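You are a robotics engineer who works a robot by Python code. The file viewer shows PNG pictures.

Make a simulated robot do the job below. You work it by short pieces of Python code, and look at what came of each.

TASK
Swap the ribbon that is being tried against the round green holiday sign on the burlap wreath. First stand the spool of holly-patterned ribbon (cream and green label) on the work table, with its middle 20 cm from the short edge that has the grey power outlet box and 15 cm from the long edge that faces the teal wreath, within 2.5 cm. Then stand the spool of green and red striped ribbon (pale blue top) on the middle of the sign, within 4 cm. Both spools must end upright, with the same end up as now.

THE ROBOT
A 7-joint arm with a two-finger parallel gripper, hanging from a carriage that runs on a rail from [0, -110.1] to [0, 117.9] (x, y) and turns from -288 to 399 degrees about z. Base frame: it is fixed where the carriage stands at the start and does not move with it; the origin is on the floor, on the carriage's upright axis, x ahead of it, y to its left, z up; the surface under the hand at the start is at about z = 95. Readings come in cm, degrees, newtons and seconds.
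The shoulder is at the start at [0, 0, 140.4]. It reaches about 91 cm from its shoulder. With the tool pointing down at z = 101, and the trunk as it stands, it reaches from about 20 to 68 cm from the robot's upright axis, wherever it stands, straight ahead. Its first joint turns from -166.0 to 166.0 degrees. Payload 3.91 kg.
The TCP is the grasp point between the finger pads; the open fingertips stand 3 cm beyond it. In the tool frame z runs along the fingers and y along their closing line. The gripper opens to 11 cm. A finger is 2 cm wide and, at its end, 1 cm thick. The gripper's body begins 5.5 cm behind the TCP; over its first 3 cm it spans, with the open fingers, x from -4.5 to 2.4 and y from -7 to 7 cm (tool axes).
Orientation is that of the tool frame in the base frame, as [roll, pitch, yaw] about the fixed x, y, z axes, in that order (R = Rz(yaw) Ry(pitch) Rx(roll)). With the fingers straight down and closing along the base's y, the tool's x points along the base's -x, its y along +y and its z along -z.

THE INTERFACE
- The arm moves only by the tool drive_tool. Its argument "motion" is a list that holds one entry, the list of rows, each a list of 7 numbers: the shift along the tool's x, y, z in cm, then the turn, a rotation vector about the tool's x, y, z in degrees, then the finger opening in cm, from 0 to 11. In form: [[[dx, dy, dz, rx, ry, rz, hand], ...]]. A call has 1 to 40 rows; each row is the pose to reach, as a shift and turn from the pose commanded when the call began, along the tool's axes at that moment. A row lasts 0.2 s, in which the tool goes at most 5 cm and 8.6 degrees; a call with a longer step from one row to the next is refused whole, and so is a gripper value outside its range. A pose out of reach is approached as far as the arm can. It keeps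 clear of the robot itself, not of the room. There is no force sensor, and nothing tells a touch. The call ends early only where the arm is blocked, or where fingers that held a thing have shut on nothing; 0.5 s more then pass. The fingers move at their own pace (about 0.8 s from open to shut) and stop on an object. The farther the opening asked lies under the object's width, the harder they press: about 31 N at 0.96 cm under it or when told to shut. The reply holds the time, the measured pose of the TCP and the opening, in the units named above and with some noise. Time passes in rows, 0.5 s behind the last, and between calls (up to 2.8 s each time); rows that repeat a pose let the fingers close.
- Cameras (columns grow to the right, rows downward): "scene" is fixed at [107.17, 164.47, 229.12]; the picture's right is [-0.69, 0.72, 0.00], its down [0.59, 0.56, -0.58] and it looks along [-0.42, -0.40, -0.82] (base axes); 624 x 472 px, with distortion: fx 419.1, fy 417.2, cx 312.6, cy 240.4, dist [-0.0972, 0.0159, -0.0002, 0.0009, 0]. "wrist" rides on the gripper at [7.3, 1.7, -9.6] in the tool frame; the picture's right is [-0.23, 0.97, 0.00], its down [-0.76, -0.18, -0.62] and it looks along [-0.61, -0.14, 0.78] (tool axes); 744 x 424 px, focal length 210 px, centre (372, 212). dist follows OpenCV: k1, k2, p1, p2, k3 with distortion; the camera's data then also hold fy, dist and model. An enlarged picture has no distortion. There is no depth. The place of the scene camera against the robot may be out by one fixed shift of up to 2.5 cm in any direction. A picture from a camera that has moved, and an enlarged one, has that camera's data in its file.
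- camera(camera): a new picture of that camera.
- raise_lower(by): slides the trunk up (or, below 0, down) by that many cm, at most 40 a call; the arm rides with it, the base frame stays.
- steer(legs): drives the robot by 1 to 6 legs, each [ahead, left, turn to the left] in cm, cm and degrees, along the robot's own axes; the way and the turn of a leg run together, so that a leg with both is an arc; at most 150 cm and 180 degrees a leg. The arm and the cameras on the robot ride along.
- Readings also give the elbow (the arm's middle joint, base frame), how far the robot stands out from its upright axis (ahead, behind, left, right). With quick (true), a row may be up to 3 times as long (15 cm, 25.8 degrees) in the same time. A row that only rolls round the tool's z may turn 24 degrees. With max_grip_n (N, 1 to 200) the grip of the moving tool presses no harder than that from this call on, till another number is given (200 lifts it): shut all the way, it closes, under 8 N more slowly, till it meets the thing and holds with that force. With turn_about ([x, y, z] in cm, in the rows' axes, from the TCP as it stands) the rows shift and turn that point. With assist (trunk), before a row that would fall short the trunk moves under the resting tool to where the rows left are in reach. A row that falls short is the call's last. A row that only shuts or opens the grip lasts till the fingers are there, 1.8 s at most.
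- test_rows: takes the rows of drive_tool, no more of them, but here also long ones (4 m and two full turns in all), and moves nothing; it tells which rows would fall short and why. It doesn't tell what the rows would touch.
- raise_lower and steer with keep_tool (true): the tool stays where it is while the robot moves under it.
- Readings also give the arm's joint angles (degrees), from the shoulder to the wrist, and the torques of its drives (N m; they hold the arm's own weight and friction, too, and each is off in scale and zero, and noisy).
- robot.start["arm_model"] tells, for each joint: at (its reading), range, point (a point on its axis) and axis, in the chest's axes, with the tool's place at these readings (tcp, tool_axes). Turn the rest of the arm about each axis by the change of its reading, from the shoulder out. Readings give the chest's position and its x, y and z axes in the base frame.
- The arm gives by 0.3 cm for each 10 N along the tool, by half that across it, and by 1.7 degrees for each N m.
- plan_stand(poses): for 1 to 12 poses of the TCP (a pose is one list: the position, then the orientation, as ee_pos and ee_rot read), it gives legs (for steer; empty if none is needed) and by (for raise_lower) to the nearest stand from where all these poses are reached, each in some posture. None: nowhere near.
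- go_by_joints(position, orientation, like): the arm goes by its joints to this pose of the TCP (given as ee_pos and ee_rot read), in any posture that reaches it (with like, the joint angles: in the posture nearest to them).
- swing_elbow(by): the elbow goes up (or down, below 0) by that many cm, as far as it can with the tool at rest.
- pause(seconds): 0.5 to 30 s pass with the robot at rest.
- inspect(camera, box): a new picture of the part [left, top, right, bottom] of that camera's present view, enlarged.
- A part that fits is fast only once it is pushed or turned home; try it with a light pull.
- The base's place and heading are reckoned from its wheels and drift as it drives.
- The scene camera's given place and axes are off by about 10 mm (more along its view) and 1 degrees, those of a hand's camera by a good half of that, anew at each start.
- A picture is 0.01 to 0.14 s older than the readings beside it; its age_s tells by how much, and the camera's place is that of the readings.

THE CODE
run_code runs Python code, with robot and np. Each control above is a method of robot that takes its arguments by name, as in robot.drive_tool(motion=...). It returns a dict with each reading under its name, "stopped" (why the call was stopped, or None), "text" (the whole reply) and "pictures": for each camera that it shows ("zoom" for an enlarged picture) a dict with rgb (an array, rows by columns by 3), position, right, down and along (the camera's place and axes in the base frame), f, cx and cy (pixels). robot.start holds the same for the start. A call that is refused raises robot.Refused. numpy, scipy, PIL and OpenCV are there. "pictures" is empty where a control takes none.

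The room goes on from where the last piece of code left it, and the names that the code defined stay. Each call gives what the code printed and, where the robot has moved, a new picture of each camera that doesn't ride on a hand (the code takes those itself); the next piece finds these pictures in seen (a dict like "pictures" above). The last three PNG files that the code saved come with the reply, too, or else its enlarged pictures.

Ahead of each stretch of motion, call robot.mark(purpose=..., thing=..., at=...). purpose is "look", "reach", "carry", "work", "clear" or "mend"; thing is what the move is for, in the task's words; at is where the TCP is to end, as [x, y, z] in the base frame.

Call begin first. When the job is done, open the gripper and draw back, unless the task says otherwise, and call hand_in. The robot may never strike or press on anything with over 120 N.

Request:
begin()

```text
The code runs in /workdir/runs/start0.
time_s: 0.0
ee_pos: [32.08, 23.75, 135.96]
ee_rot: [180.0, 0.0, 179.9]
gripper_width: 10.99
joint angles: [-90.0, 88.5, 62.4, 117.0, -101.9, -115.2, -29.3]
joint torques: [-0.65, 14.97, -7.63, 0.19, 0.1, 0.12, 0.2]
elbow: [3.34, 35.72, 141.42]
trunk travel left (down, up): [-32.6, 25.4]
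robot x, y, heading: [0.09, 0.13, 0.1]
stands out: [37.5, 9.4, 42.4, 9.4]
chest position: [-0.05, -0.09, 140.33]
chest axes: [[1.0, 0.0, 0.0], [0.0, 1.0, 0.0], [0.0, 0.0, 1.0]]
at 0 s; pictures: scene
```

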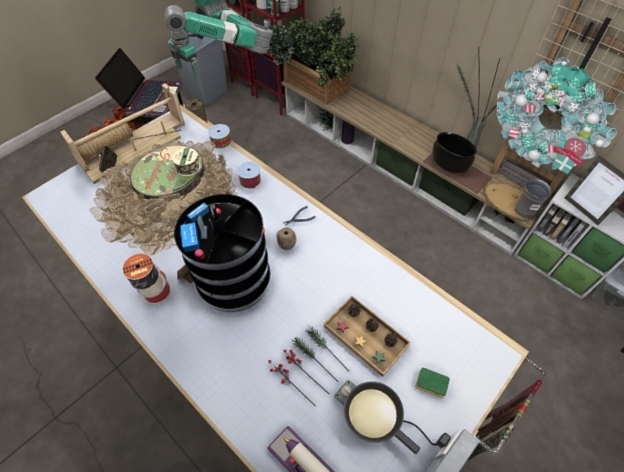

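```python
import json
from PIL import Image
print({k:v for k,v in robot.start.items() if k not in ('pictures',)})
p=robot.start['pictures']['scene']
print({k:v for k,v in p.items() if k!='rgb'})
w=robot.camera(camera='wrist')
pw=w['pictures']['wrist']
print({k:v for k,v in pw.items() if k!='rgb'})
Image.fromarray(pw['rgb']).resize((1488,848),Image.LANCZOS).save('w0.png')
z=robot.inspect(camera='scene',box=[90,90,290,240])
print({k:v for k,v in z['pictures']['zoom'].items() if k!='rgb'}, z['pictures']['zoom']['rgb'].shape)
Image.fromarray(z['pictures']['zoom']['rgb']).save('z0.png')
Image.fromarray(p['rgb']).resize((1248,944),Image.LANCZOS).save('s0.png')
```

```text
{'stopped': None, 'text': 'time_s: 0.0\nee_pos: [32.08, 23.75, 135.96]\nee_rot: [180.0, 0.0, 179.9]\ngripper_width: 10.99\njoint angles: [-90.0, 88.5, 62.4, 117.0, -101.9, -115.2, -29.3]\njoint torques: [-0.65, 14.97, -7.63, 0.19, 0.1, 0.12, 0.2]\nelbow: [3.34, 35.72, 141.42]\ntrunk travel left (down, up): [-32.6, 25.4]\nrobot x, y, heading: [0.09, 0.13, 0.1]\nstands out: [37.5, 9.4, 42.4, 9.4]\nchest position: [-0.05, -0.09, 140.33]\nchest axes: [[1.0, 0.0, 0.0], [0.0, 1.0, 0.0], [0.0, 0.0, 1.0]]', 'time_s': 0.0, 'ee_pos': [32.08, 23.75, 135.96], 'ee_rot': [180.0, 0.0, 179.9], 'gripper_width': 10.99, 'joint angles': [-90.0, 88.5, 62.4, 117.0, -101.9, -115.2, -29.3], 'joint torques': [-0.65, 14.97, -7.63, 0.19, 0.1, 0.12, 0.2], 'elbow': [3.34, 35.72, 141.42], 'trunk travel left (down, up)': [-32.6, 25.4], 'robot x, y, heading': [0.09, 0.13, 0.1], 'stands out': [37.5, 9.4, 42.4, 9.4], 'chest position': [-0.05, -0.09, 140.33], 'chest axes': [[1.0, 0.0, 0.0], [0.0, 1.0, 0.0], [0.0, 0.0, 1.0]], 'arm_model': {'at': [-89.95, 88.48, 62.38, 116.95, -101.88, -115.17, -29.29], 'range': [[-164.0, 164.0], [-66.0, 124.0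], [-147.0, 147.0], [2.0, 147.0], [-164.0, 164.0], [-115.0, 115.0], [-172.0, 172.0]], 'point': [[0.0, 0.0, 10.28], [0.0, 0.0, 0.0], [0.01, 10.66, -0.28], [3.36, 35.59, 0.8], [13.56, 34.07, 6.18], [32.05, 23.7, 16.14], [32.05, 23.7, 9.14]], 'axis': [[0.0, 0.0, -1.0], [1.0, -0.0009, 0.0], [0.0009, 0.9996, -0.0266], [0.4636, -0.0239, -0.8857], [0.7894, -0.4428, 0.4252], [-0.4892, -0.8722, -0.0001], [0.0, 0.0001, -1.0]], 'slides': [False, False, False, False, False, False, False], 'tcp': [32.05, 23.71, -4.36], 'tool_axes': [[-1.0, 0.0, 0.0], [0.0, 1.0, 0.0001], [0.0, 0.0001, -1.0]]}}
{'position': array([107.17, 164.47, 229.12]), 'right': array([-0.6902,  0.7236,  0.    ]), 'down': array([ 0.5918,  0.5645, -0.5754]), 'along': array([-0.4164, -0.3972, -0.8178]), 'f': 419.1, 'cx': 312.6, 'cy': 240.4, 'fy': 417.2, 'dist': array([-0.0972,  0.0159, -0.0002,  0.0009,  0.    ]), 'model': 'radial', 'age_s': 0.111}
{'position': array([ 24.85,  25.32, 145.65]), 'right': array([2.274e-01, 9.739e-01, 8.000e-04]), 'down': array([ 0.7619, -0.1784,  0.6226]), 'along': array([ 0.6065, -0.141 , -0.7825]), 'f': 209.6, 'cx': 372.0, 'cy': 212.0, 'age_s': 0.106}
{'position': array([107.17, 164.47, 229.12]), 'right': array([-0.6902,  0.7236,  0.    ]), 'down': array([ 0.5918,  0.5645, -0.5754]), 'along': array([-0.4164, -0.3972, -0.8178]), 'f': 1247.0, 'cx': 691.2, 'cy': 470.4, 'age_s': 0.111} (471, 624, 3)
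at 0 s; pictures: w0.png, z0.png, s0.png
```

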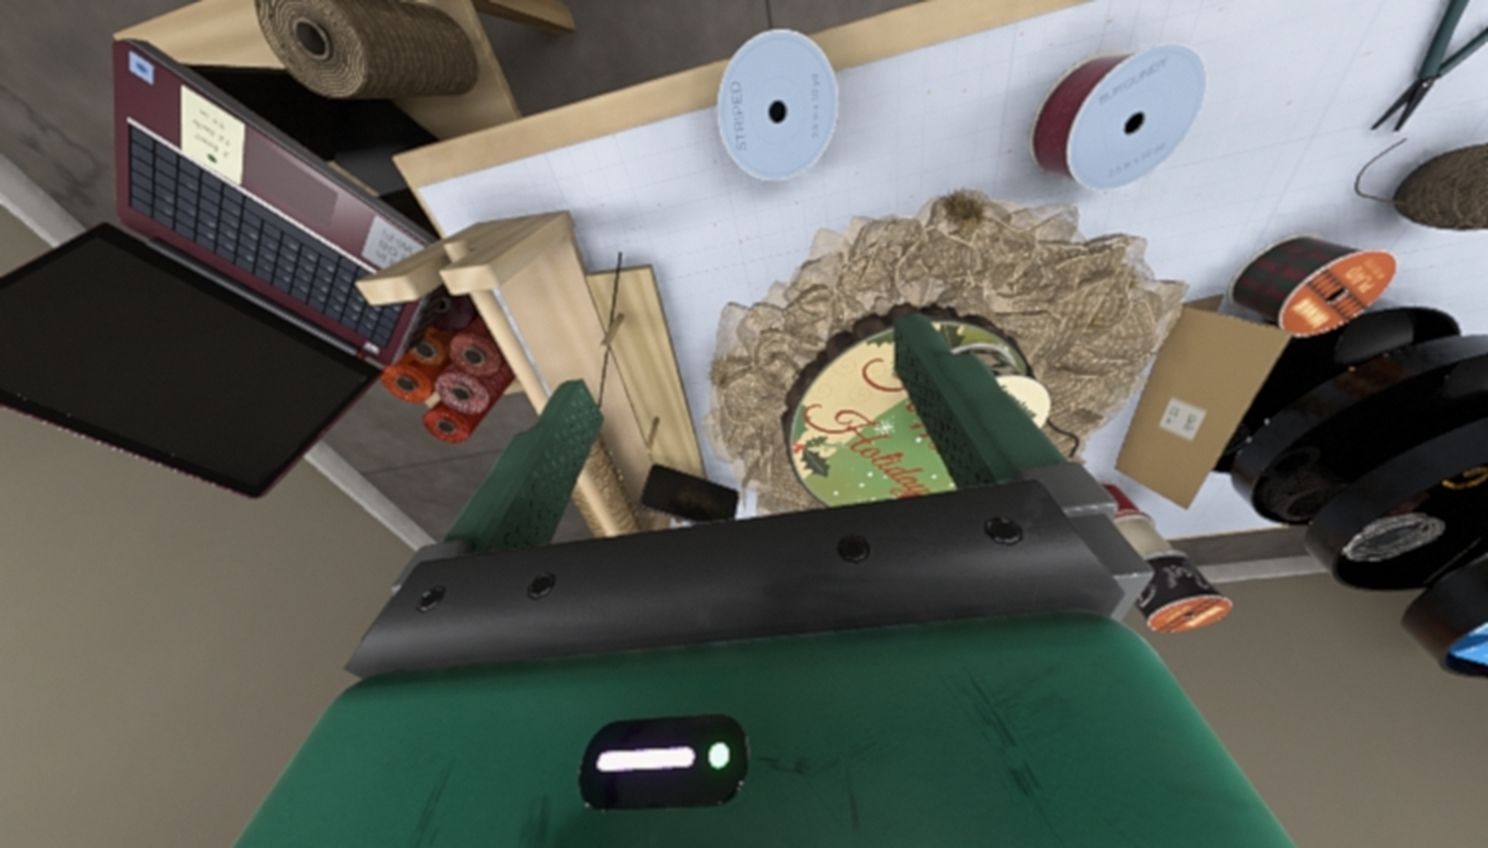

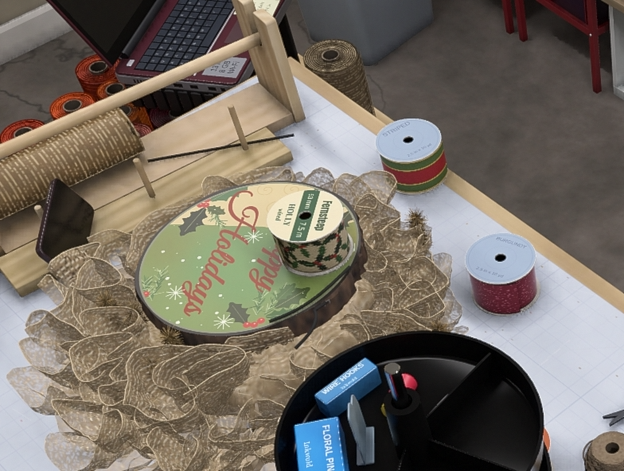

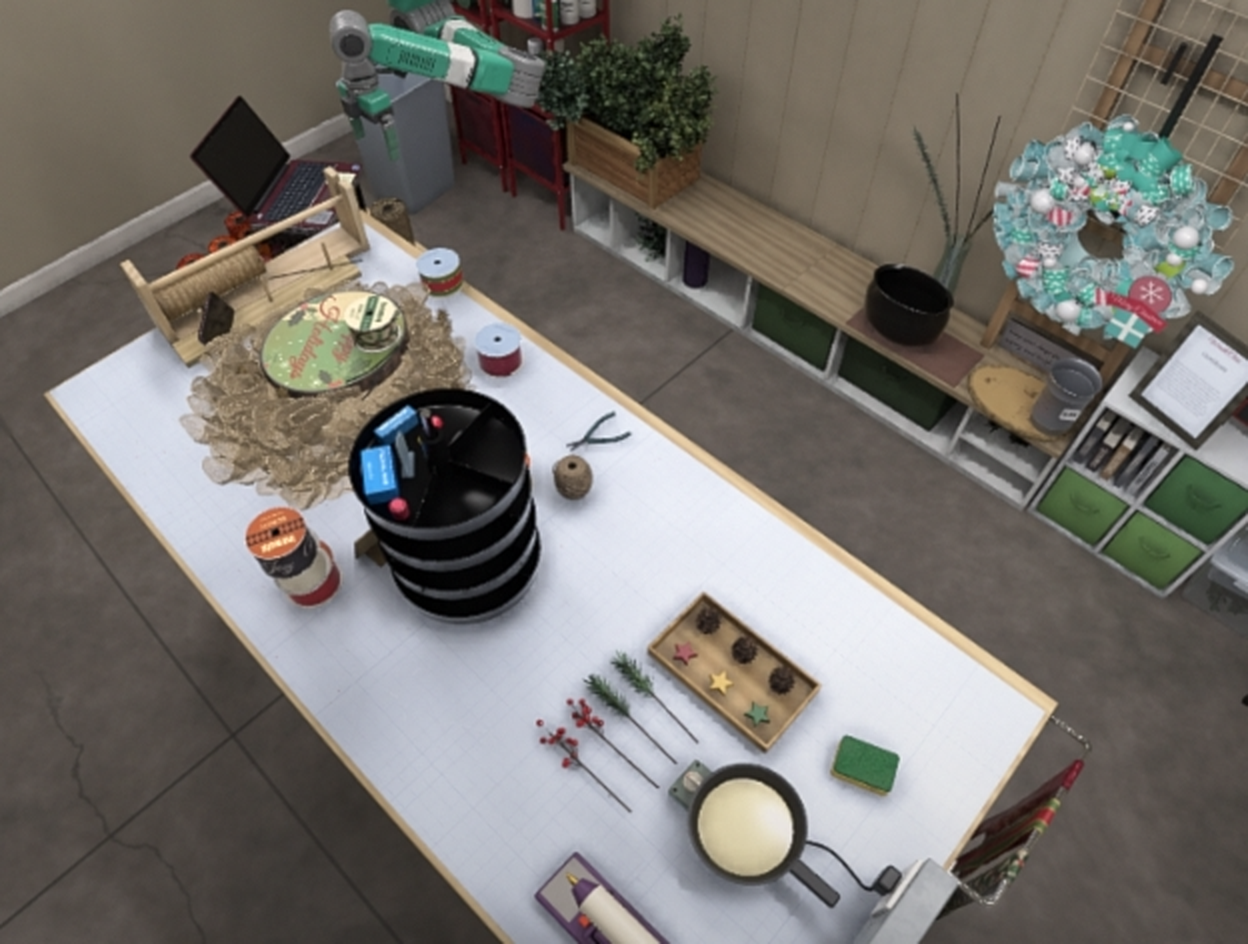

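```python
import cv2
def ray(p,u,v):
    if 'dist' in p and p.get('dist') is not None:
        K=np.array([[p['f'],0,p['cx']],[0,p.get('fy',p['f']),p['cy']],[0,0,1]])
        x,y=cv2.undistortPoints(np.array([[[u,v]]],float),K,np.array(p['dist']))[0,0]
    else:
        x=(u-p['cx'])/p['f'];y=(v-p['cy'])/p['f']
    d=np.array(p['right'])*x+np.array(p['down'])*y+np.array(p['along'])
    return np.array(p['position']),d/np.linalg.norm(d)
def onz(p,u,v,z):
    o,d=ray(p,u,v);return o+d*(z-o[2])/d[2]
def proj(p,P):
    q=np.array(P,float)-np.array(p['position'])
    x=q@np.array(p['right']);y=q@np.array(p['down']);z=q@np.array(p['along'])
    x=x/z;y=y/z
    if p.get('dist') is not None:
        k1,k2,p1,p2,k3=p['dist'];r2=x*x+y*y;s=1+k1*r2+k2*r2**2+k3*r2**3
        x,y=x*s+2*p1*x*y+p2*(r2+2*x*x),y*s+p1*(r2+2*y*y)+2*p2*x*y
    return np.stack([p['cx']+p['f']*x,p['cy']+p.get('fy',p['f'])*y],-1)
def tri(*obs):
    A=np.zeros((3,3));b=np.zeros(3);R=[]
    for p,u,v in obs:
        o,d=ray(p,u,v);M=np.eye(3)-np.outer(d,d);A+=M;b+=M@o;R.append((o,M))
    X=np.linalg.solve(A,b)
    return X,[float(np.linalg.norm(M@(X-o))) for o,M in R]
def zoom(cam,box,name,scale=2):
    z=robot.inspect(camera=cam,box=box)['pictures']['zoom']
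    im=Image.fromarray(z['rgb']);im.resize((im.width*scale,im.height*scale),Image.LANCZOS).save(name)
    return z
S0=robot.start['pictures']['scene'];W0=pw
zA=zoom('scene',[120,130,224,208],'zA.png')
zB=zoom('scene',[400,320,600,471],'zB.png')
zC=zoom('scene',[180,110,284,188],'zC.png')
for z in (zA,zB,zC): print({k:v for k,v in z.items() if k!='rgb'},z['rgb'].shape)
np.set_printoptions(precision=2,suppress=True)
for n,(u,v) in dict(c1=(528,352),c2=(22.5,197),edge=(490,410),edge2=(252,471),stripe=(219.5,131),burg=(249.5,169)).items(): print(n,onz(S0,u,v,95))
print(tri((S0,219.2,131),(W0,388.5,55.5)),tri((S0,249.3,169.3),(W0,567,61)))
print(onz(W0,197,79,95),onz(W0,475,0,95))
```

```text
{'position': array([107.17, 164.47, 229.12]), 'right': array([-0.6902,  0.7236,  0.    ]), 'down': array([ 0.5918,  0.5645, -0.5754]), 'along': array([-0.4164, -0.3972, -0.8178]), 'f': 2394.5, 'cx': 1133.0, 'cy': 654.7, 'age_s': 0.111} (471, 624, 3)
{'position': array([107.17, 164.47, 229.12]), 'right': array([-0.6902,  0.7236,  0.    ]), 'down': array([ 0.5918,  0.5645, -0.5754]), 'along': array([-0.4164, -0.3972, -0.8178]), 'f': 1164.5, 'cx': -240.9, 'cy': -224.0, 'age_s': 0.111} (471, 624, 3)
{'position': array([107.17, 164.47, 229.12]), 'right': array([-0.6902,  0.7236,  0.    ]), 'down': array([ 0.5918,  0.5645, -0.5754]), 'along': array([-0.4164, -0.3972, -0.8178]), 'f': 2440.2, 'cx': 789.4, 'cy': 778.1, 'age_s': 0.111} (471, 624, 3)
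c1 [ 22.18 184.07  95.  ]
c2 [111.05 -10.74  95.  ]
edge [ 47.76 184.3   95.  ]
edge2 [110.11 143.06  95.  ]
stripe [22.84 21.36 95.  ]
burg [29.98 51.8  95.  ]
(array([ 26.81,  27.79, 101.14]), [0.02048944057692388, 0.02048944057693594]) (array([ 34.25,  57.4 , 101.68]), [0.2586857756203602, 0.25868577562037204])
[ 21.98 -10.83  95.  ] [22.97 43.9  95.  ]
at 0 s; pictures: zA.png, zB.png, zC.png
```

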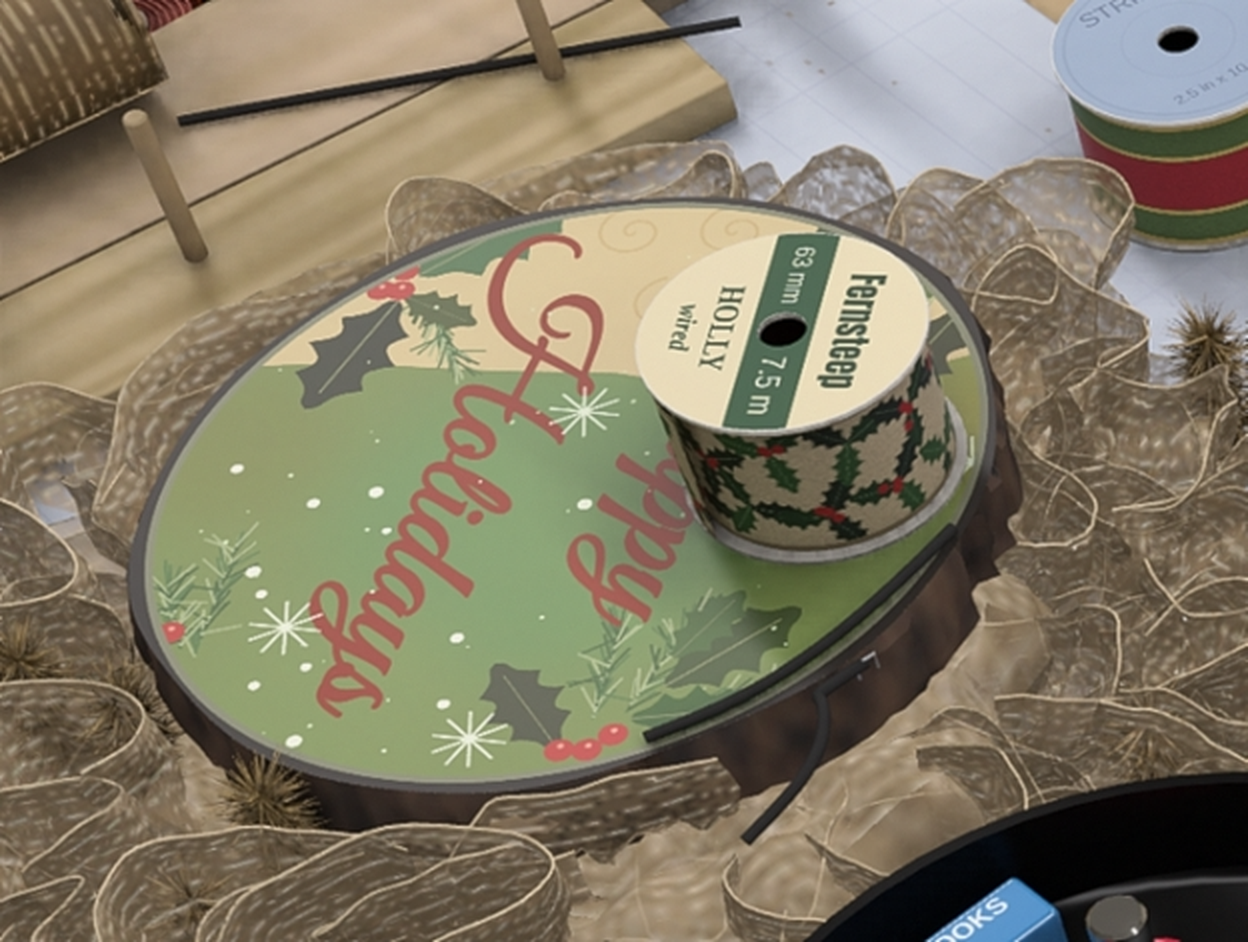

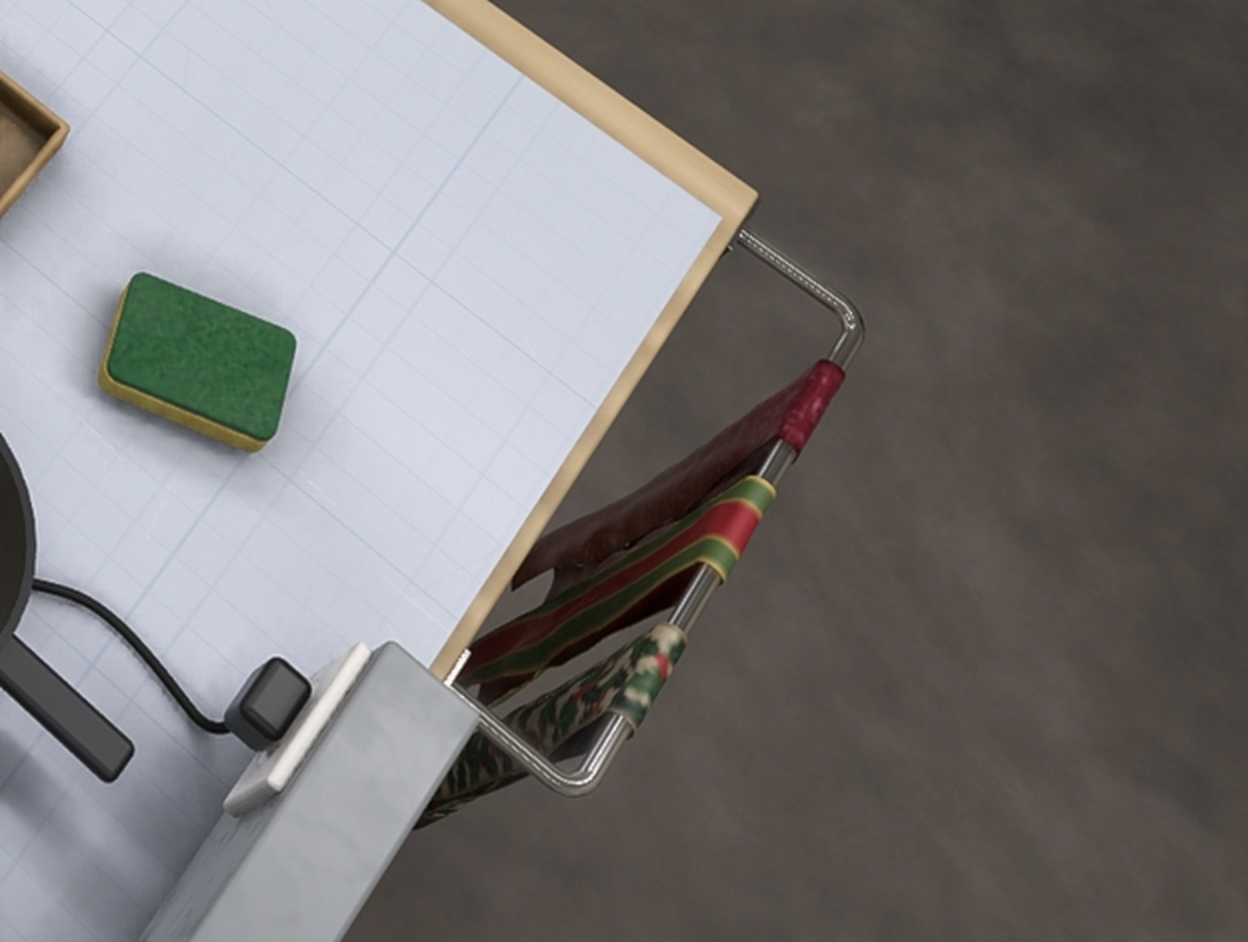

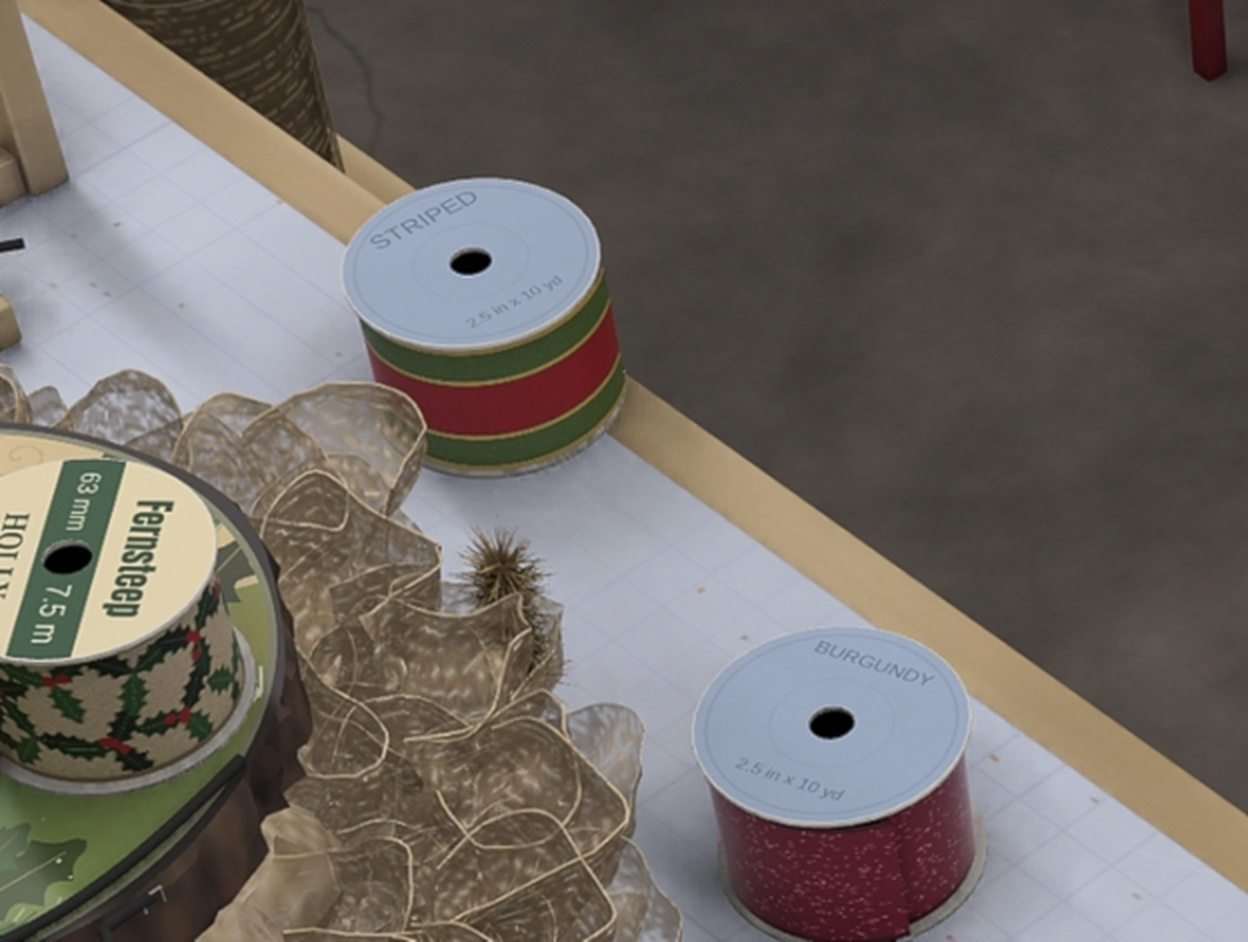

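```python
wA=zoom('wrist',[370,140,570,260],'wA.png')
wB=zoom('wrist',[300,0,480,110],'wB.png')
wC=zoom('wrist',[480,0,660,110],'wC.png')
for z in (wA,wB,wC): print({k:v for k,v in z.items() if k!='rgb'},z['rgb'].shape)
```

```text
{'position': array([ 24.85,  25.32, 145.65]), 'right': array([0.23, 0.97, 0.  ]), 'down': array([ 0.76, -0.18,  0.62]), 'along': array([ 0.61, -0.14, -0.78]), 'f': 740.5, 'cx': 25.7, 'cy': 254.4, 'age_s': 0.106} (424, 744, 3)
{'position': array([ 24.85,  25.32, 145.65]), 'right': array([0.23, 0.97, 0.  ]), 'down': array([ 0.76, -0.18,  0.62]), 'along': array([ 0.61, -0.14, -0.78]), 'f': 807.8, 'cx': 302.6, 'cy': 817.2, 'age_s': 0.106} (424, 744, 3)
{'position': array([ 24.85,  25.32, 145.65]), 'right': array([0.23, 0.97, 0.  ]), 'down': array([ 0.76, -0.18,  0.62]), 'along': array([ 0.61, -0.14, -0.78]), 'f': 807.8, 'cx': -391.2, 'cy': 817.2, 'age_s': 0.106} (424, 744, 3)
at 0 s; pictures: wA.png, wB.png, wC.png
```

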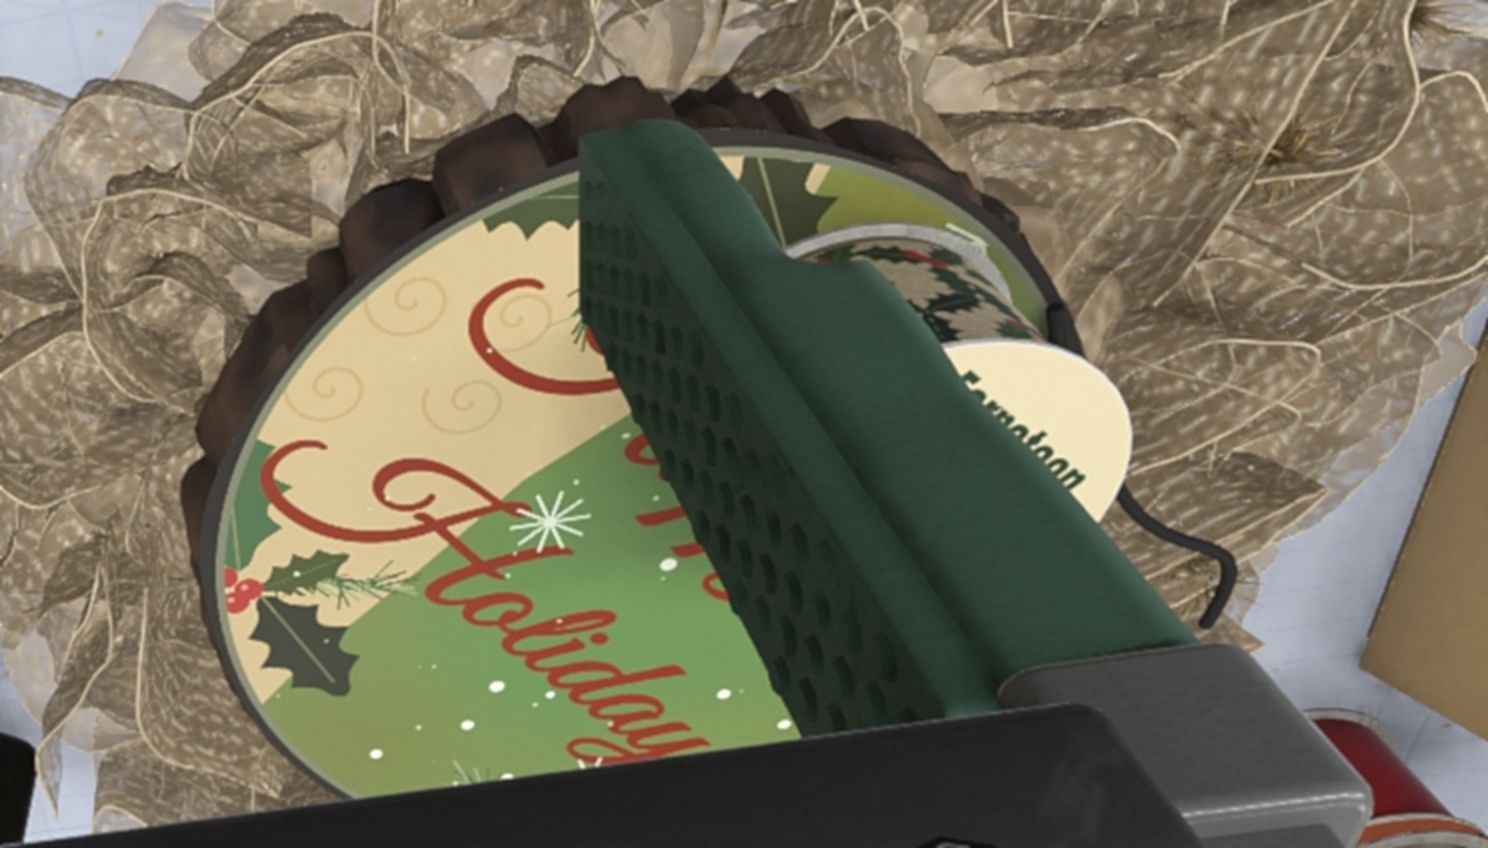

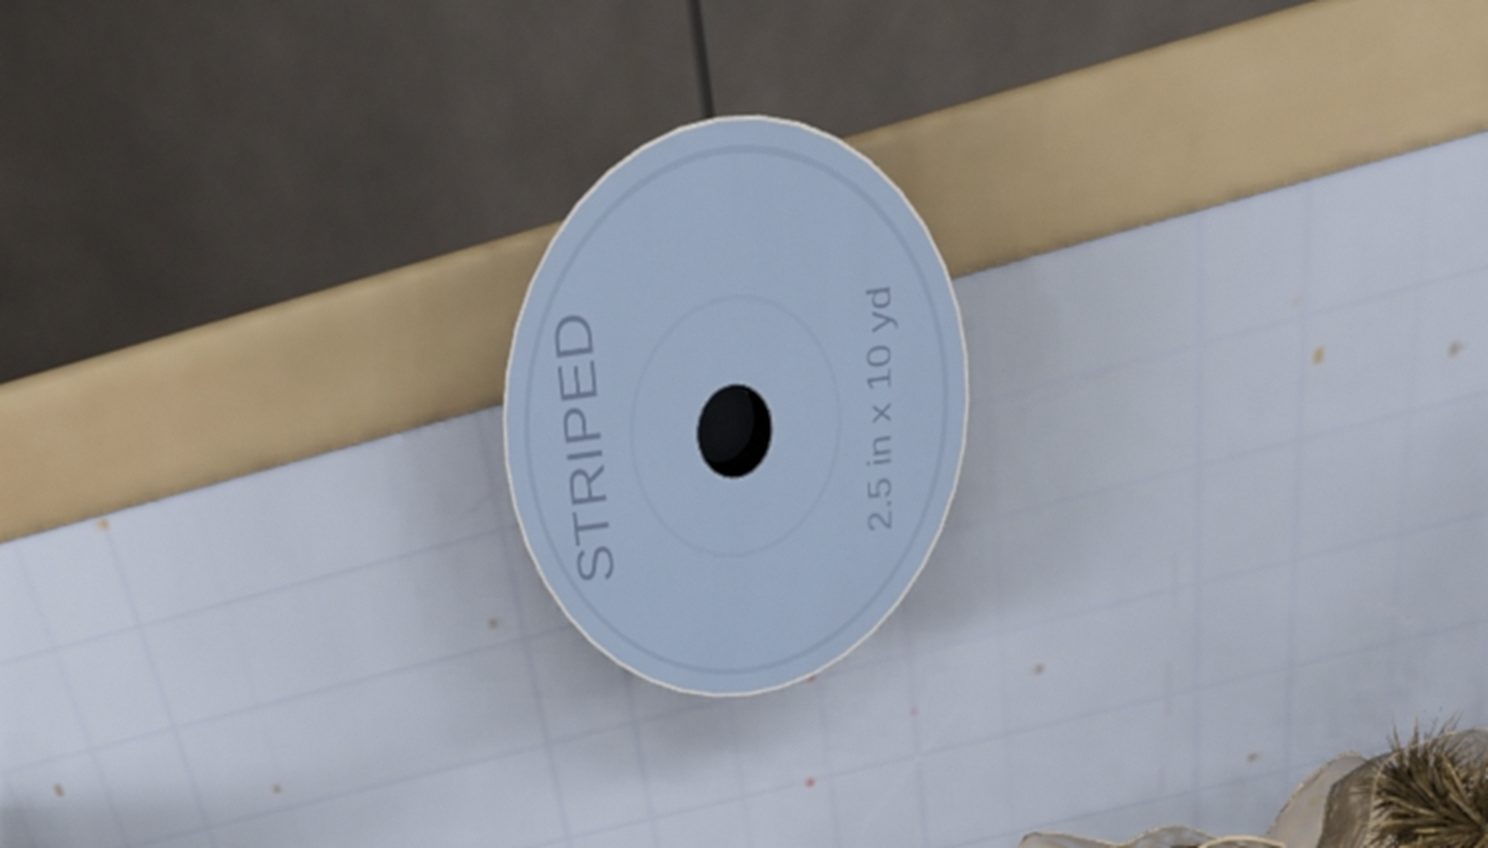

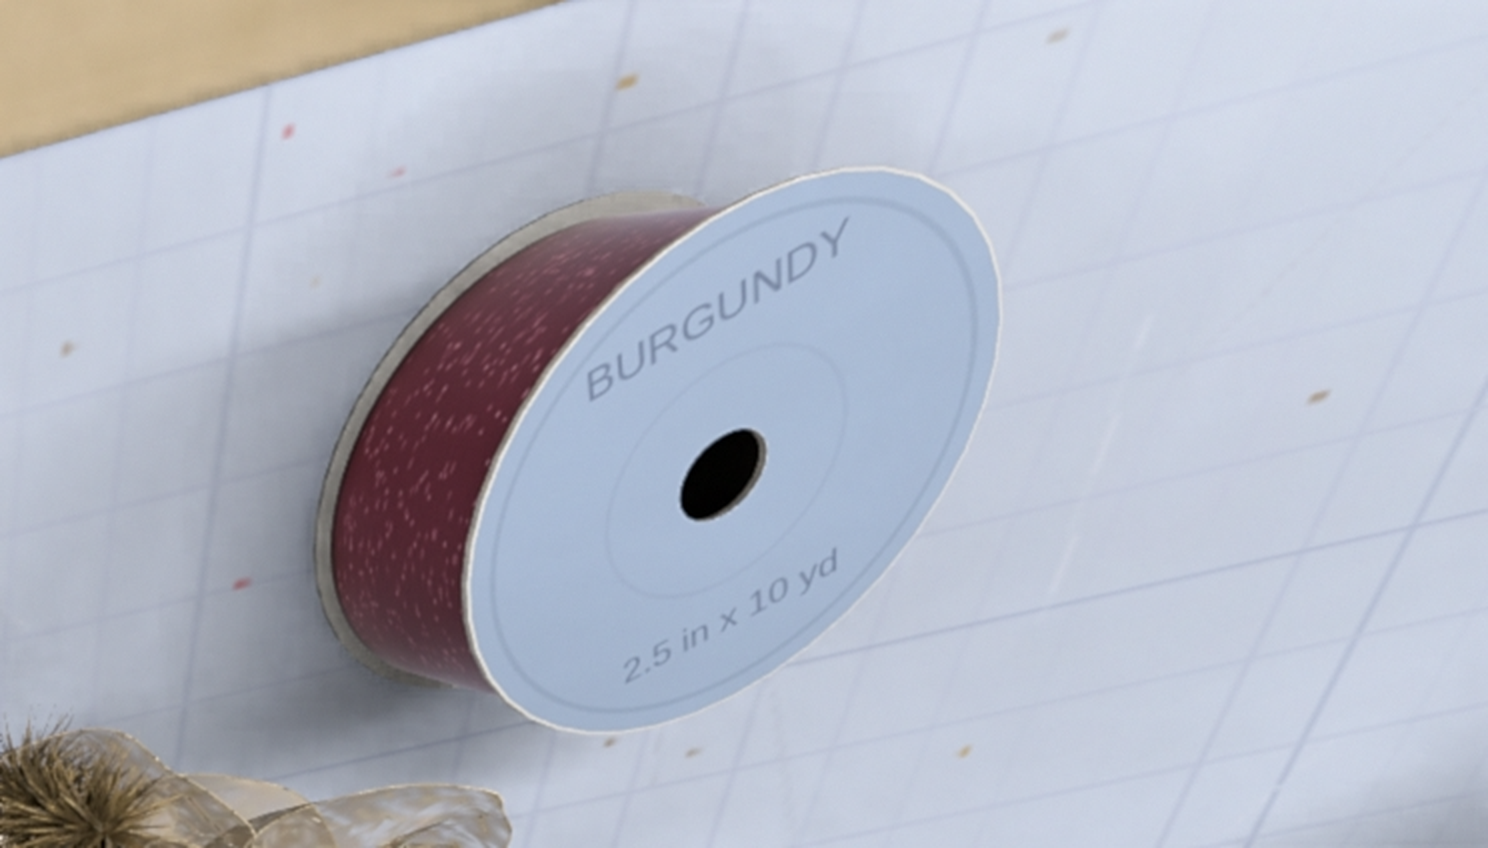

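```python
from scipy.optimize import least_squares
from scipy.spatial.transform import Rotation as Ro
from scipy import ndimage as ndi
prs=[((584,412),(549,521)),((584,504),(668,564)),((376,492),(497,686)),((313,503),(467,725)),((237,468),(376,754)),((457,638),(724,694)),((457,638),(784,724)),((578,255),(324,445)),((632,232),(328,393)),((735,230),(410,303)),((386,531),(550,694))]
for a,b in prs: print(a,b,*tri((zA,a[0]/2,a[1]/2),(wA,b[0]/2,b[1]/2)))
print('stripe',tri((zC,470/2,261/2),(wB,734.5/2,431/2)))
print('burg',tri((zC,831/2,722/2),(wC,723/2,474/2)))
print('speck',tri((zC,701/2,591/2),(wB,1319/2,355/2)),tri((zC,745/2,637/2),(wB,1455/2,348/2)),tri((zC,1095/2,801/2),(wC,627/2,82/2)),tri((zC,994/2,759/2),(wC,627/2,82/2)),tri((zC,1095/2,801/2),(wC,1057/2,36/2)),tri((zC,1135/2,896/2),(wC,1318/2,397/2)))
def nrm(a,b): 
    n=np.array([a,b,1.]);return n/np.linalg.norm(n)
def circ_res(p,pts,C,n,r):
    out=[]
    for u,v in pts:
        o,d=ray(p,u,v);X=o+d*((C-o)@n)/(d@n);out.append(np.linalg.norm(X-C)-r)
    return out
def fitc(obs,C0,r0,fixr=False,fixn=None):
    def f(x):
        n=nrm(x[3],x[4]) if fixn is None else fixn
        r=r0 if fixr else x[5]
        return np.concatenate([circ_res(p,pts,x[:3],n,r) for p,pts in obs]+[[1e-4*x[3],1e-4*x[4],1e-4*(x[5]-r0)]])
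    s=least_squares(f,[*C0,0,0,r0]);x=s.x
    return x[:3],(nrm(x[3],x[4]) if fixn is None else fixn),(r0 if fixr else x[5]),np.std(s.fun)
h=lambda L:np.array(L)/2
signS=h([(129,570),(150,490),(200,412),(300,320),(400,262),(500,222),(600,201),(700,198),(800,210),(900,247),(970,310),(1000,400),(985,490),(800,695),(700,745),(600,775),(450,793),(330,785),(220,735),(150,650)])
signW=h([(201,560),(215,470),(260,380),(330,295),(420,225),(520,175),(720,129),(820,138),(920,172),(1000,228),(1050,295),(225,665),(270,740),(320,790)])
print('sign',fitc([(zA,signS),(wA,signW)],[62,35,105],15))
holS=h([(636,355),(650,305),(700,258),(770,232),(830,230),(890,252),(925,290),(928,340),(900,385),(850,418),(780,436),(710,432),(660,405)])
holW=h([(950,343),(1000,338),(1060,347),(1110,380),(1132,430),(1125,480),(1105,518)])
print('holly',fitc([(zA,holS),(wA,holW)],[55,45,113],5))
strS=h([(342,272),(360,222),(410,190),(480,177),(550,190),(595,225),(605,260),(585,305),(530,340),(470,351),(400,340),(360,313)])
strW=h([(503,420),(520,305),(575,203),(660,135),(750,114),(840,138),(915,210),(960,310),(969,400),(950,510),(890,615),(810,677),(725,697),(630,670),(560,605),(517,515)])
print('stripe',fitc([(zC,strS),(wB,strW)],[27,28,101],5))
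```

```text
(584, 412) (549, 521) [ 58.47  34.51 107.48] [0.223797926785116, 0.22379792678510013]
(584, 504) (668, 564) [ 61.19  38.39 107.57] [0.2582408514196836, 0.25824085141967085]
(376, 492) (497, 686) [ 65.86  32.5  107.51] [0.24748040080831937, 0.24748040080833672]
(313, 503) (467, 725) [ 67.69  31.33 107.49] [0.25321856748136934, 0.25321856748136684]
(237, 468) (376, 754) [ 68.56  27.88 107.47] [0.2370138654792582, 0.23701386547927497]
(457, 638) (724, 694) [ 67.98  40.54 107.61] [0.31709143586493244, 0.31709143586493166]
(457, 638) (784, 724) [ 68.43  42.09 109.07] [0.26322703704424893, 0.2632270370442225]
(578, 255) (324, 445) [ 53.8   27.57 107.42] [0.13585923204881922, 0.1358592320488103]
(632, 232) (328, 393) [ 51.75  27.96 107.45] [0.1979031639522167, 0.19790316395224147]
(735, 230) (410, 303) [ 49.09  30.68 107.48] [0.18834527716479627, 0.18834527716479746]
(386, 531) (550, 694) [ 66.7   34.37 107.51] [0.25962837264470695, 0.2596283726447091]
stripe (array([ 26.98,  27.75, 101.25]), [0.10543089481841533, 0.10543089481841124])
burg (array([ 34.41,  57.37, 101.73]), [0.1559650027304125, 0.15596500273042863])
speck (array([29.01, 42.5 , 94.73]), [0.026992681527017545, 0.026992681527000427]) (array([29.59, 45.75, 94.83]), [0.018268418588461052, 0.01826841858846633]) (array([26.36, 59.93, 92.65]), [1.4767500839309822, 1.476750083930986]) (array([27.47, 57.67, 94.96]), [0.06298142956721284, 0.06298142956722502]) (array([28.42, 64.41, 98.1 ]), [0.26330005429108455, 0.2633000542910843]) (array([ 34.37,  70.88, 101.48]), [2.006240910954637, 2.006240910954627])
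sign (array([ 60.78,  37.17, 107.5 ]), array([ 0.01, -0.05,  1.  ]), np.float64(15.011619567162892), np.float64(0.31526463602656596))
holly (array([ 54.11,  43.39, 114.05]), array([0.02, 0.05, 1.  ]), np.float64(4.857822655282247), np.float64(0.1669785900847249))
stripe (array([ 26.93,  27.82, 101.18]), array([-0.03,  0.04,  1.  ]), np.float64(5.128140625641457), np.float64(0.04585538595180634))
at 0 s; pictures: none, as the robot has not moved
```

```python
def ortho(p,z,x0,x1,y0,y1,s=10,name=None,grid=5):
    xs=x0+(np.arange(int((x1-x0)*s))+.5)/s; ys=y0+(np.arange(int((y1-y0)*s))+.5)/s
    X,Y=np.meshgrid(xs,ys,indexing='ij')
    uv=proj(p,np.stack([X,Y,np.full_like(X,z)],-1)).astype(np.float32)-0.5
    im=cv2.remap(p['rgb'],uv[...,0],uv[...,1],cv2.INTER_CUBIC).copy()
    if grid:
        for x in range(int(np.ceil(x0/grid)*grid),int(x1),grid):
            cv2.putText(im,str(x),(0,int((x-x0)*s)),0,0.4,(255,0,255),1)
            for y in range(int(np.ceil(y0/grid)*grid),int(y1),grid):
                cv2.drawMarker(im,(int((y-y0)*s),int((x-x0)*s)),(255,0,255),0,5)
        for y in range(int(np.ceil(y0/grid)*grid),int(y1),grid): cv2.putText(im,str(y),(int((y-y0)*s),12),0,0.4,(255,0,255),1)
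    if name: Image.fromarray(im).save(name)
    return im
a=ortho(zA,107.5,40,82,15,57,18);b=ortho(wA,107.5,40,82,15,57,18)
Image.fromarray(np.hstack([a,b])).save('o1.png')
ortho(S0,94.8,10,125,-25,200,6,'o2.png',10)
print(onz(zB,759/2,194/2,94.8),onz(zB,490/2,0,94.8),onz(zB,470/2,648/2,94.8))
print('holly',fitc([(zA,holS),(wA,holW)],[55,45,113],5,fixn=np.array([0,0,1.])))
print(onz(zA,783/2,330/2,114.2))
zD=zoom('scene',[130,0,330,150],'zD.png')
```

```text
[ 21.75 184.27  94.8 ] [ 21.74 166.4   94.8 ] [ 55.35 184.73  94.8 ]
holly (array([ 54.12,  43.25, 113.95]), array([0., 0., 1.]), np.float64(4.952051586003107), np.float64(0.2096855119572402))
[ 54.04  43.54 114.2 ]
at 0 s; pictures: o1.png, o2.png, zD.png
```

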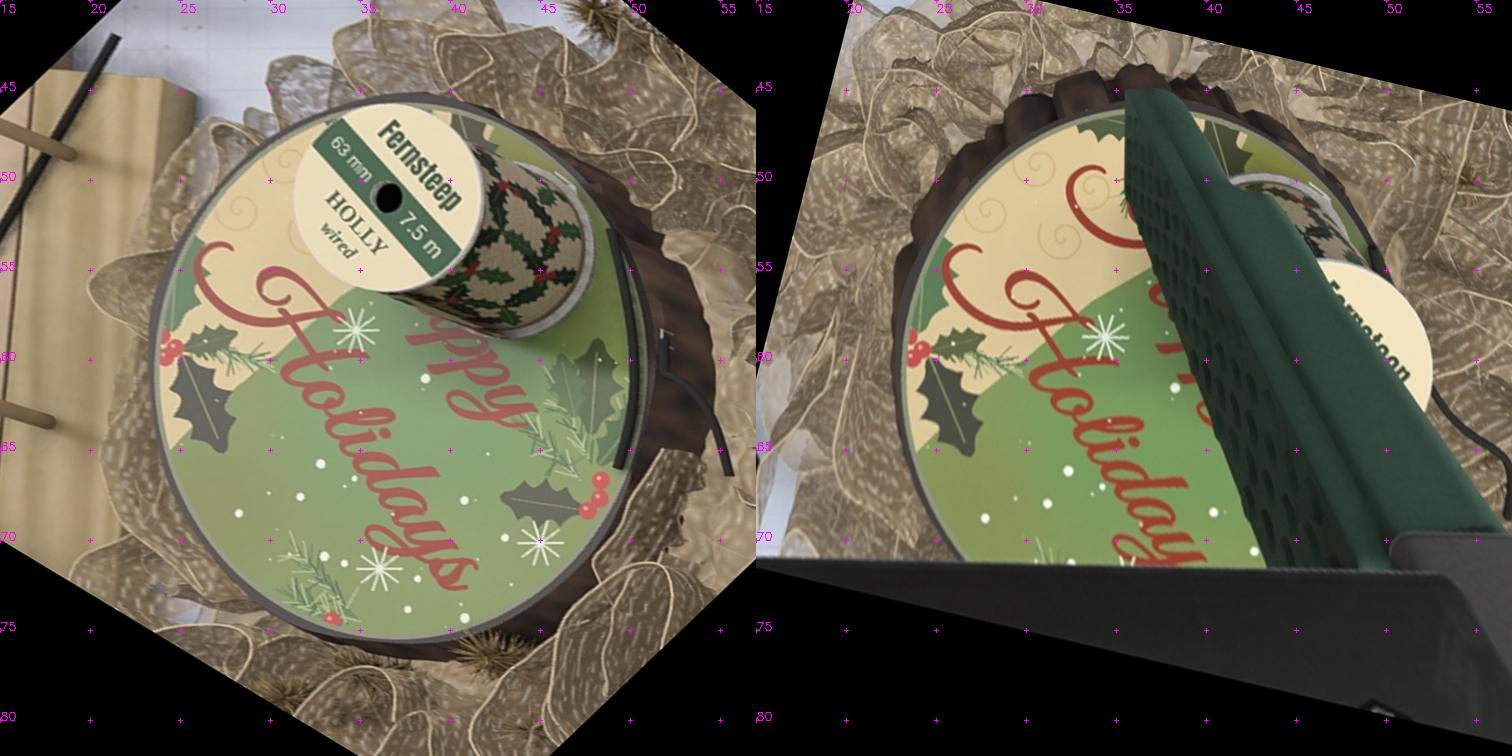

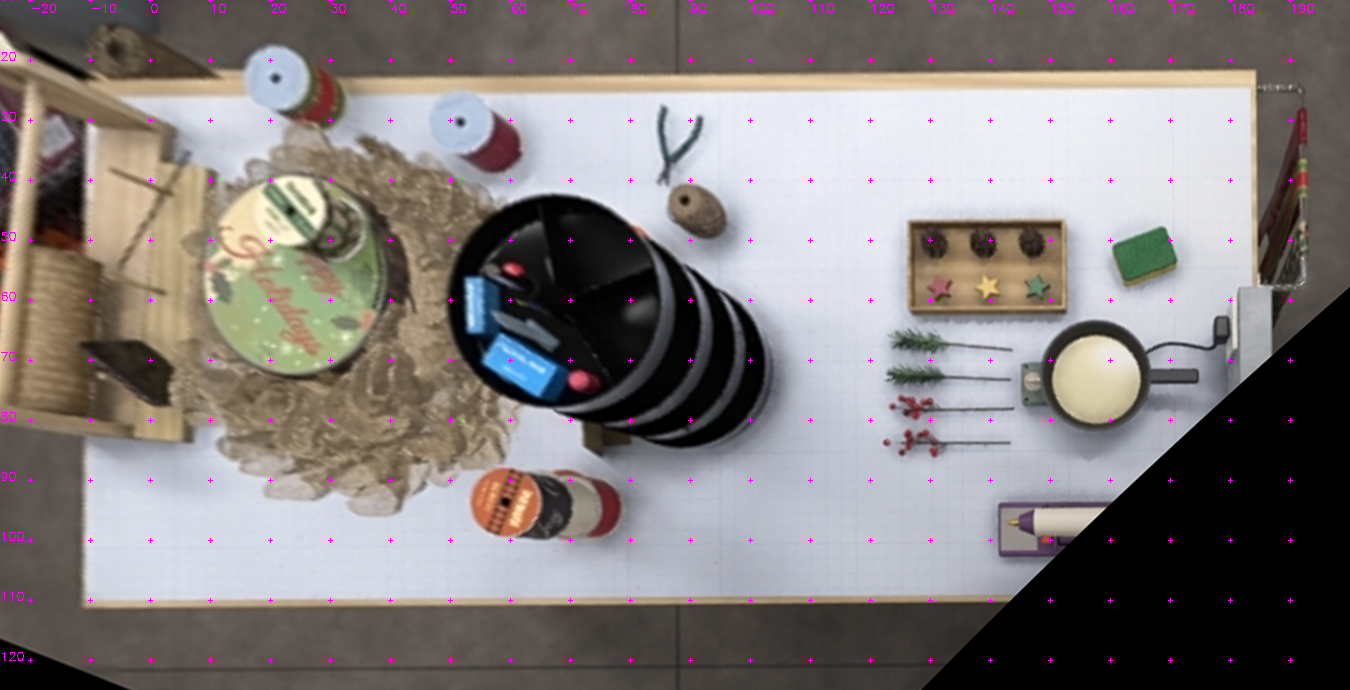

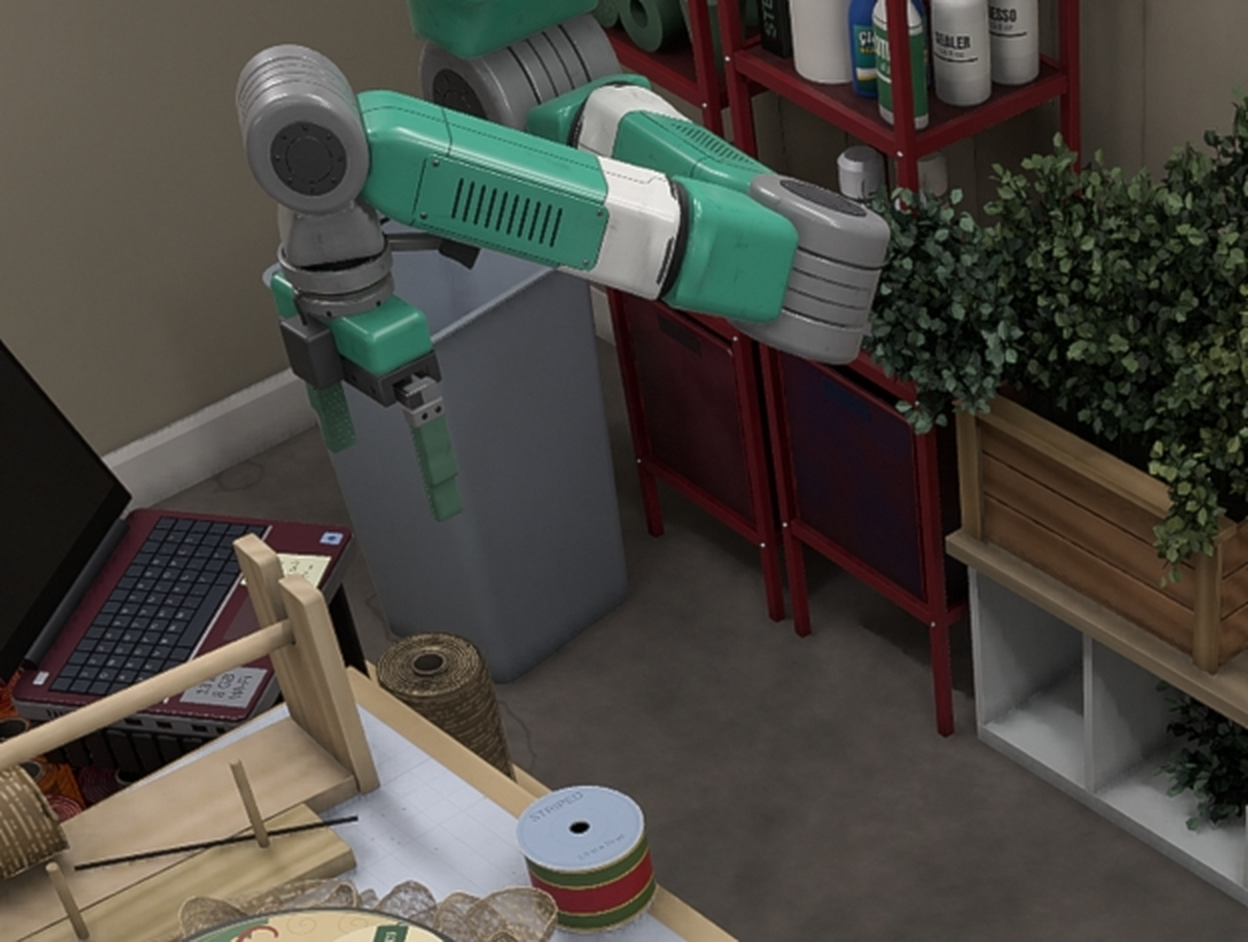

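```python
from scipy.interpolate import CubicSpline, PchipInterpolator
def Rof(rot): return Ro.from_euler('xyz',rot,degrees=True)
def Rdown(yaw): return Rof([180,0,180+yaw])
def bez(ctrl,t):
    P=np.array(ctrl,float)[None].repeat(len(t),0);t=t[:,None,None]
    while P.shape[1]>1: P=P[:,:-1]*(1-t)+P[:,1:]*t
    return P[:,0]
def rows_for(st,ctrl,yaw,hand,n,turn_by=1.0,turn_from=0.0):
    """eased Bezier path from the present pose through control points ctrl (base frame)"""
    p0=np.array(st['ee_pos'],float);R0=Rof(st['ee_rot'])
    tt=np.linspace(0,1,400);C=bez([p0,*ctrl],tt);s=np.r_[0,np.cumsum(np.linalg.norm(np.diff(C,axis=0),axis=1))]
    rv=np.zeros(3) if yaw is None else (R0.inv()*Rdown(yaw)).as_rotvec(degrees=True)
    out=[]
    for i in range(1,n+1):
        e=0.5-0.5*np.cos(np.pi*i/n)
        p=np.array([np.interp(e*s[-1],s,C[:,k]) for k in range(3)])
        a=np.clip((e-turn_from)/(turn_by-turn_from),0,1)
        out.append([*map(float,R0.inv().apply(p-p0)),*map(float,rv*a),float(hand)])
    return out
def show(r): print({k:r.get(k) for k in ('stopped','time_s','ee_pos','ee_rot','gripper_width','joint angles','joint torques','elbow','robot x, y, heading')})
st=robot.start
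print(robot.test_rows(motion=[rows_for(st,[[54.1,43.4,130],[54.1,43.4,111.8]],20,11,15)])['text'])
print(robot.test_rows(motion=[rows_for(st,[[54.1,23.4,130],[54.1,23.4,111.8]],20,11,15)])['text'])
print(robot.test_rows(motion=[rows_for(st,[[37,47.5,130],[37,47.5,99]],45,11,15)])['text'])
print(robot.test_rows(motion=[rows_for(st,[[27,13,130],[27,13,99]],0,11,15)])['text'])
print(robot.test_rows(motion=[rows_for(st,[[60.7,22.3,130],[60.7,22.3,111.8]],0,11,15)])['text'])
print(robot.plan_stand(poses=[[54.1,43.4,111.8,180,0,-160],[54.1,43.4,122,180,0,-160]])['text'])
```

```text
every row is in reach
every row is in reach
every row is in reach
every row is in reach
every row is in reach
legs: [[-0.01, 30.03, 0.0]]
by: 0.0
at 0 s; pictures: scene
```

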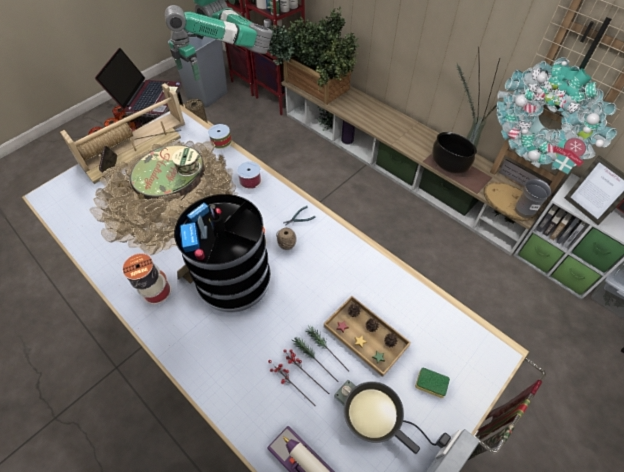

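```python
robot.mark(purpose='reach',thing='spool of holly-patterned ribbon',at=[54.1,43.4,111.8])
r=robot.steer(legs=[[0,19.6,0]]);show(r)
st=robot.camera(camera='wrist');W1=st['pictures']['wrist']
u,v=proj(W1,[56,40,110]);w1z=zoom('wrist',[int(u-100),int(v-60),int(u+100),int(v+54)],'w1z.png')
r=robot.drive_tool(motion=[rows_for(r,[[54.1,43.4,134],[54.1,43.4,121]],20,11,12)]);show(r)
st=r
W2=robot.camera(camera='wrist')['pictures']['wrist']
Image.fromarray(W2['rgb']).resize((1488,848),Image.LANCZOS).save('w2.png')
u,v=proj(W2,[54.1,43.4,114.2]);w2z=zoom('wrist',[int(u-160),int(v-90),int(u+160),int(v+92)],'w2z.png')
```

```text
{'stopped': None, 'time_s': 1.8, 'ee_pos': [32.03, 43.26, 136.17], 'ee_rot': [180.0, 0.0, 179.9], 'gripper_width': 10.99, 'joint angles': [-89.9, 88.5, 62.4, 116.9, -101.9, -115.2, -29.3], 'joint torques': [-0.15, 14.51, -7.38, 0.6, 0.14, 0.15, 0.1], 'elbow': [3.64, 54.98, 141.11], 'robot x, y, heading': [-0.43, 19.36, -0.3]}
{'stopped': None, 'time_s': 4.6, 'ee_pos': [54.18, 43.39, 120.9], 'ee_rot': [-180.0, -0.1, -159.9], 'gripper_width': 10.99, 'joint angles': [-61.8, 90.7, 90.0, 77.5, -90.8, -90.4, -35.7], 'joint torques': [-0.43, 19.52, -8.48, 1.51, 0.16, 0.16, 0.17], 'elbow': [20.3, 49.12, 141.52], 'robot x, y, heading': [0.08, 19.78, 0.1]}
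at 5 s; pictures: scene, w1z.png, w2.png, w2z.png
```

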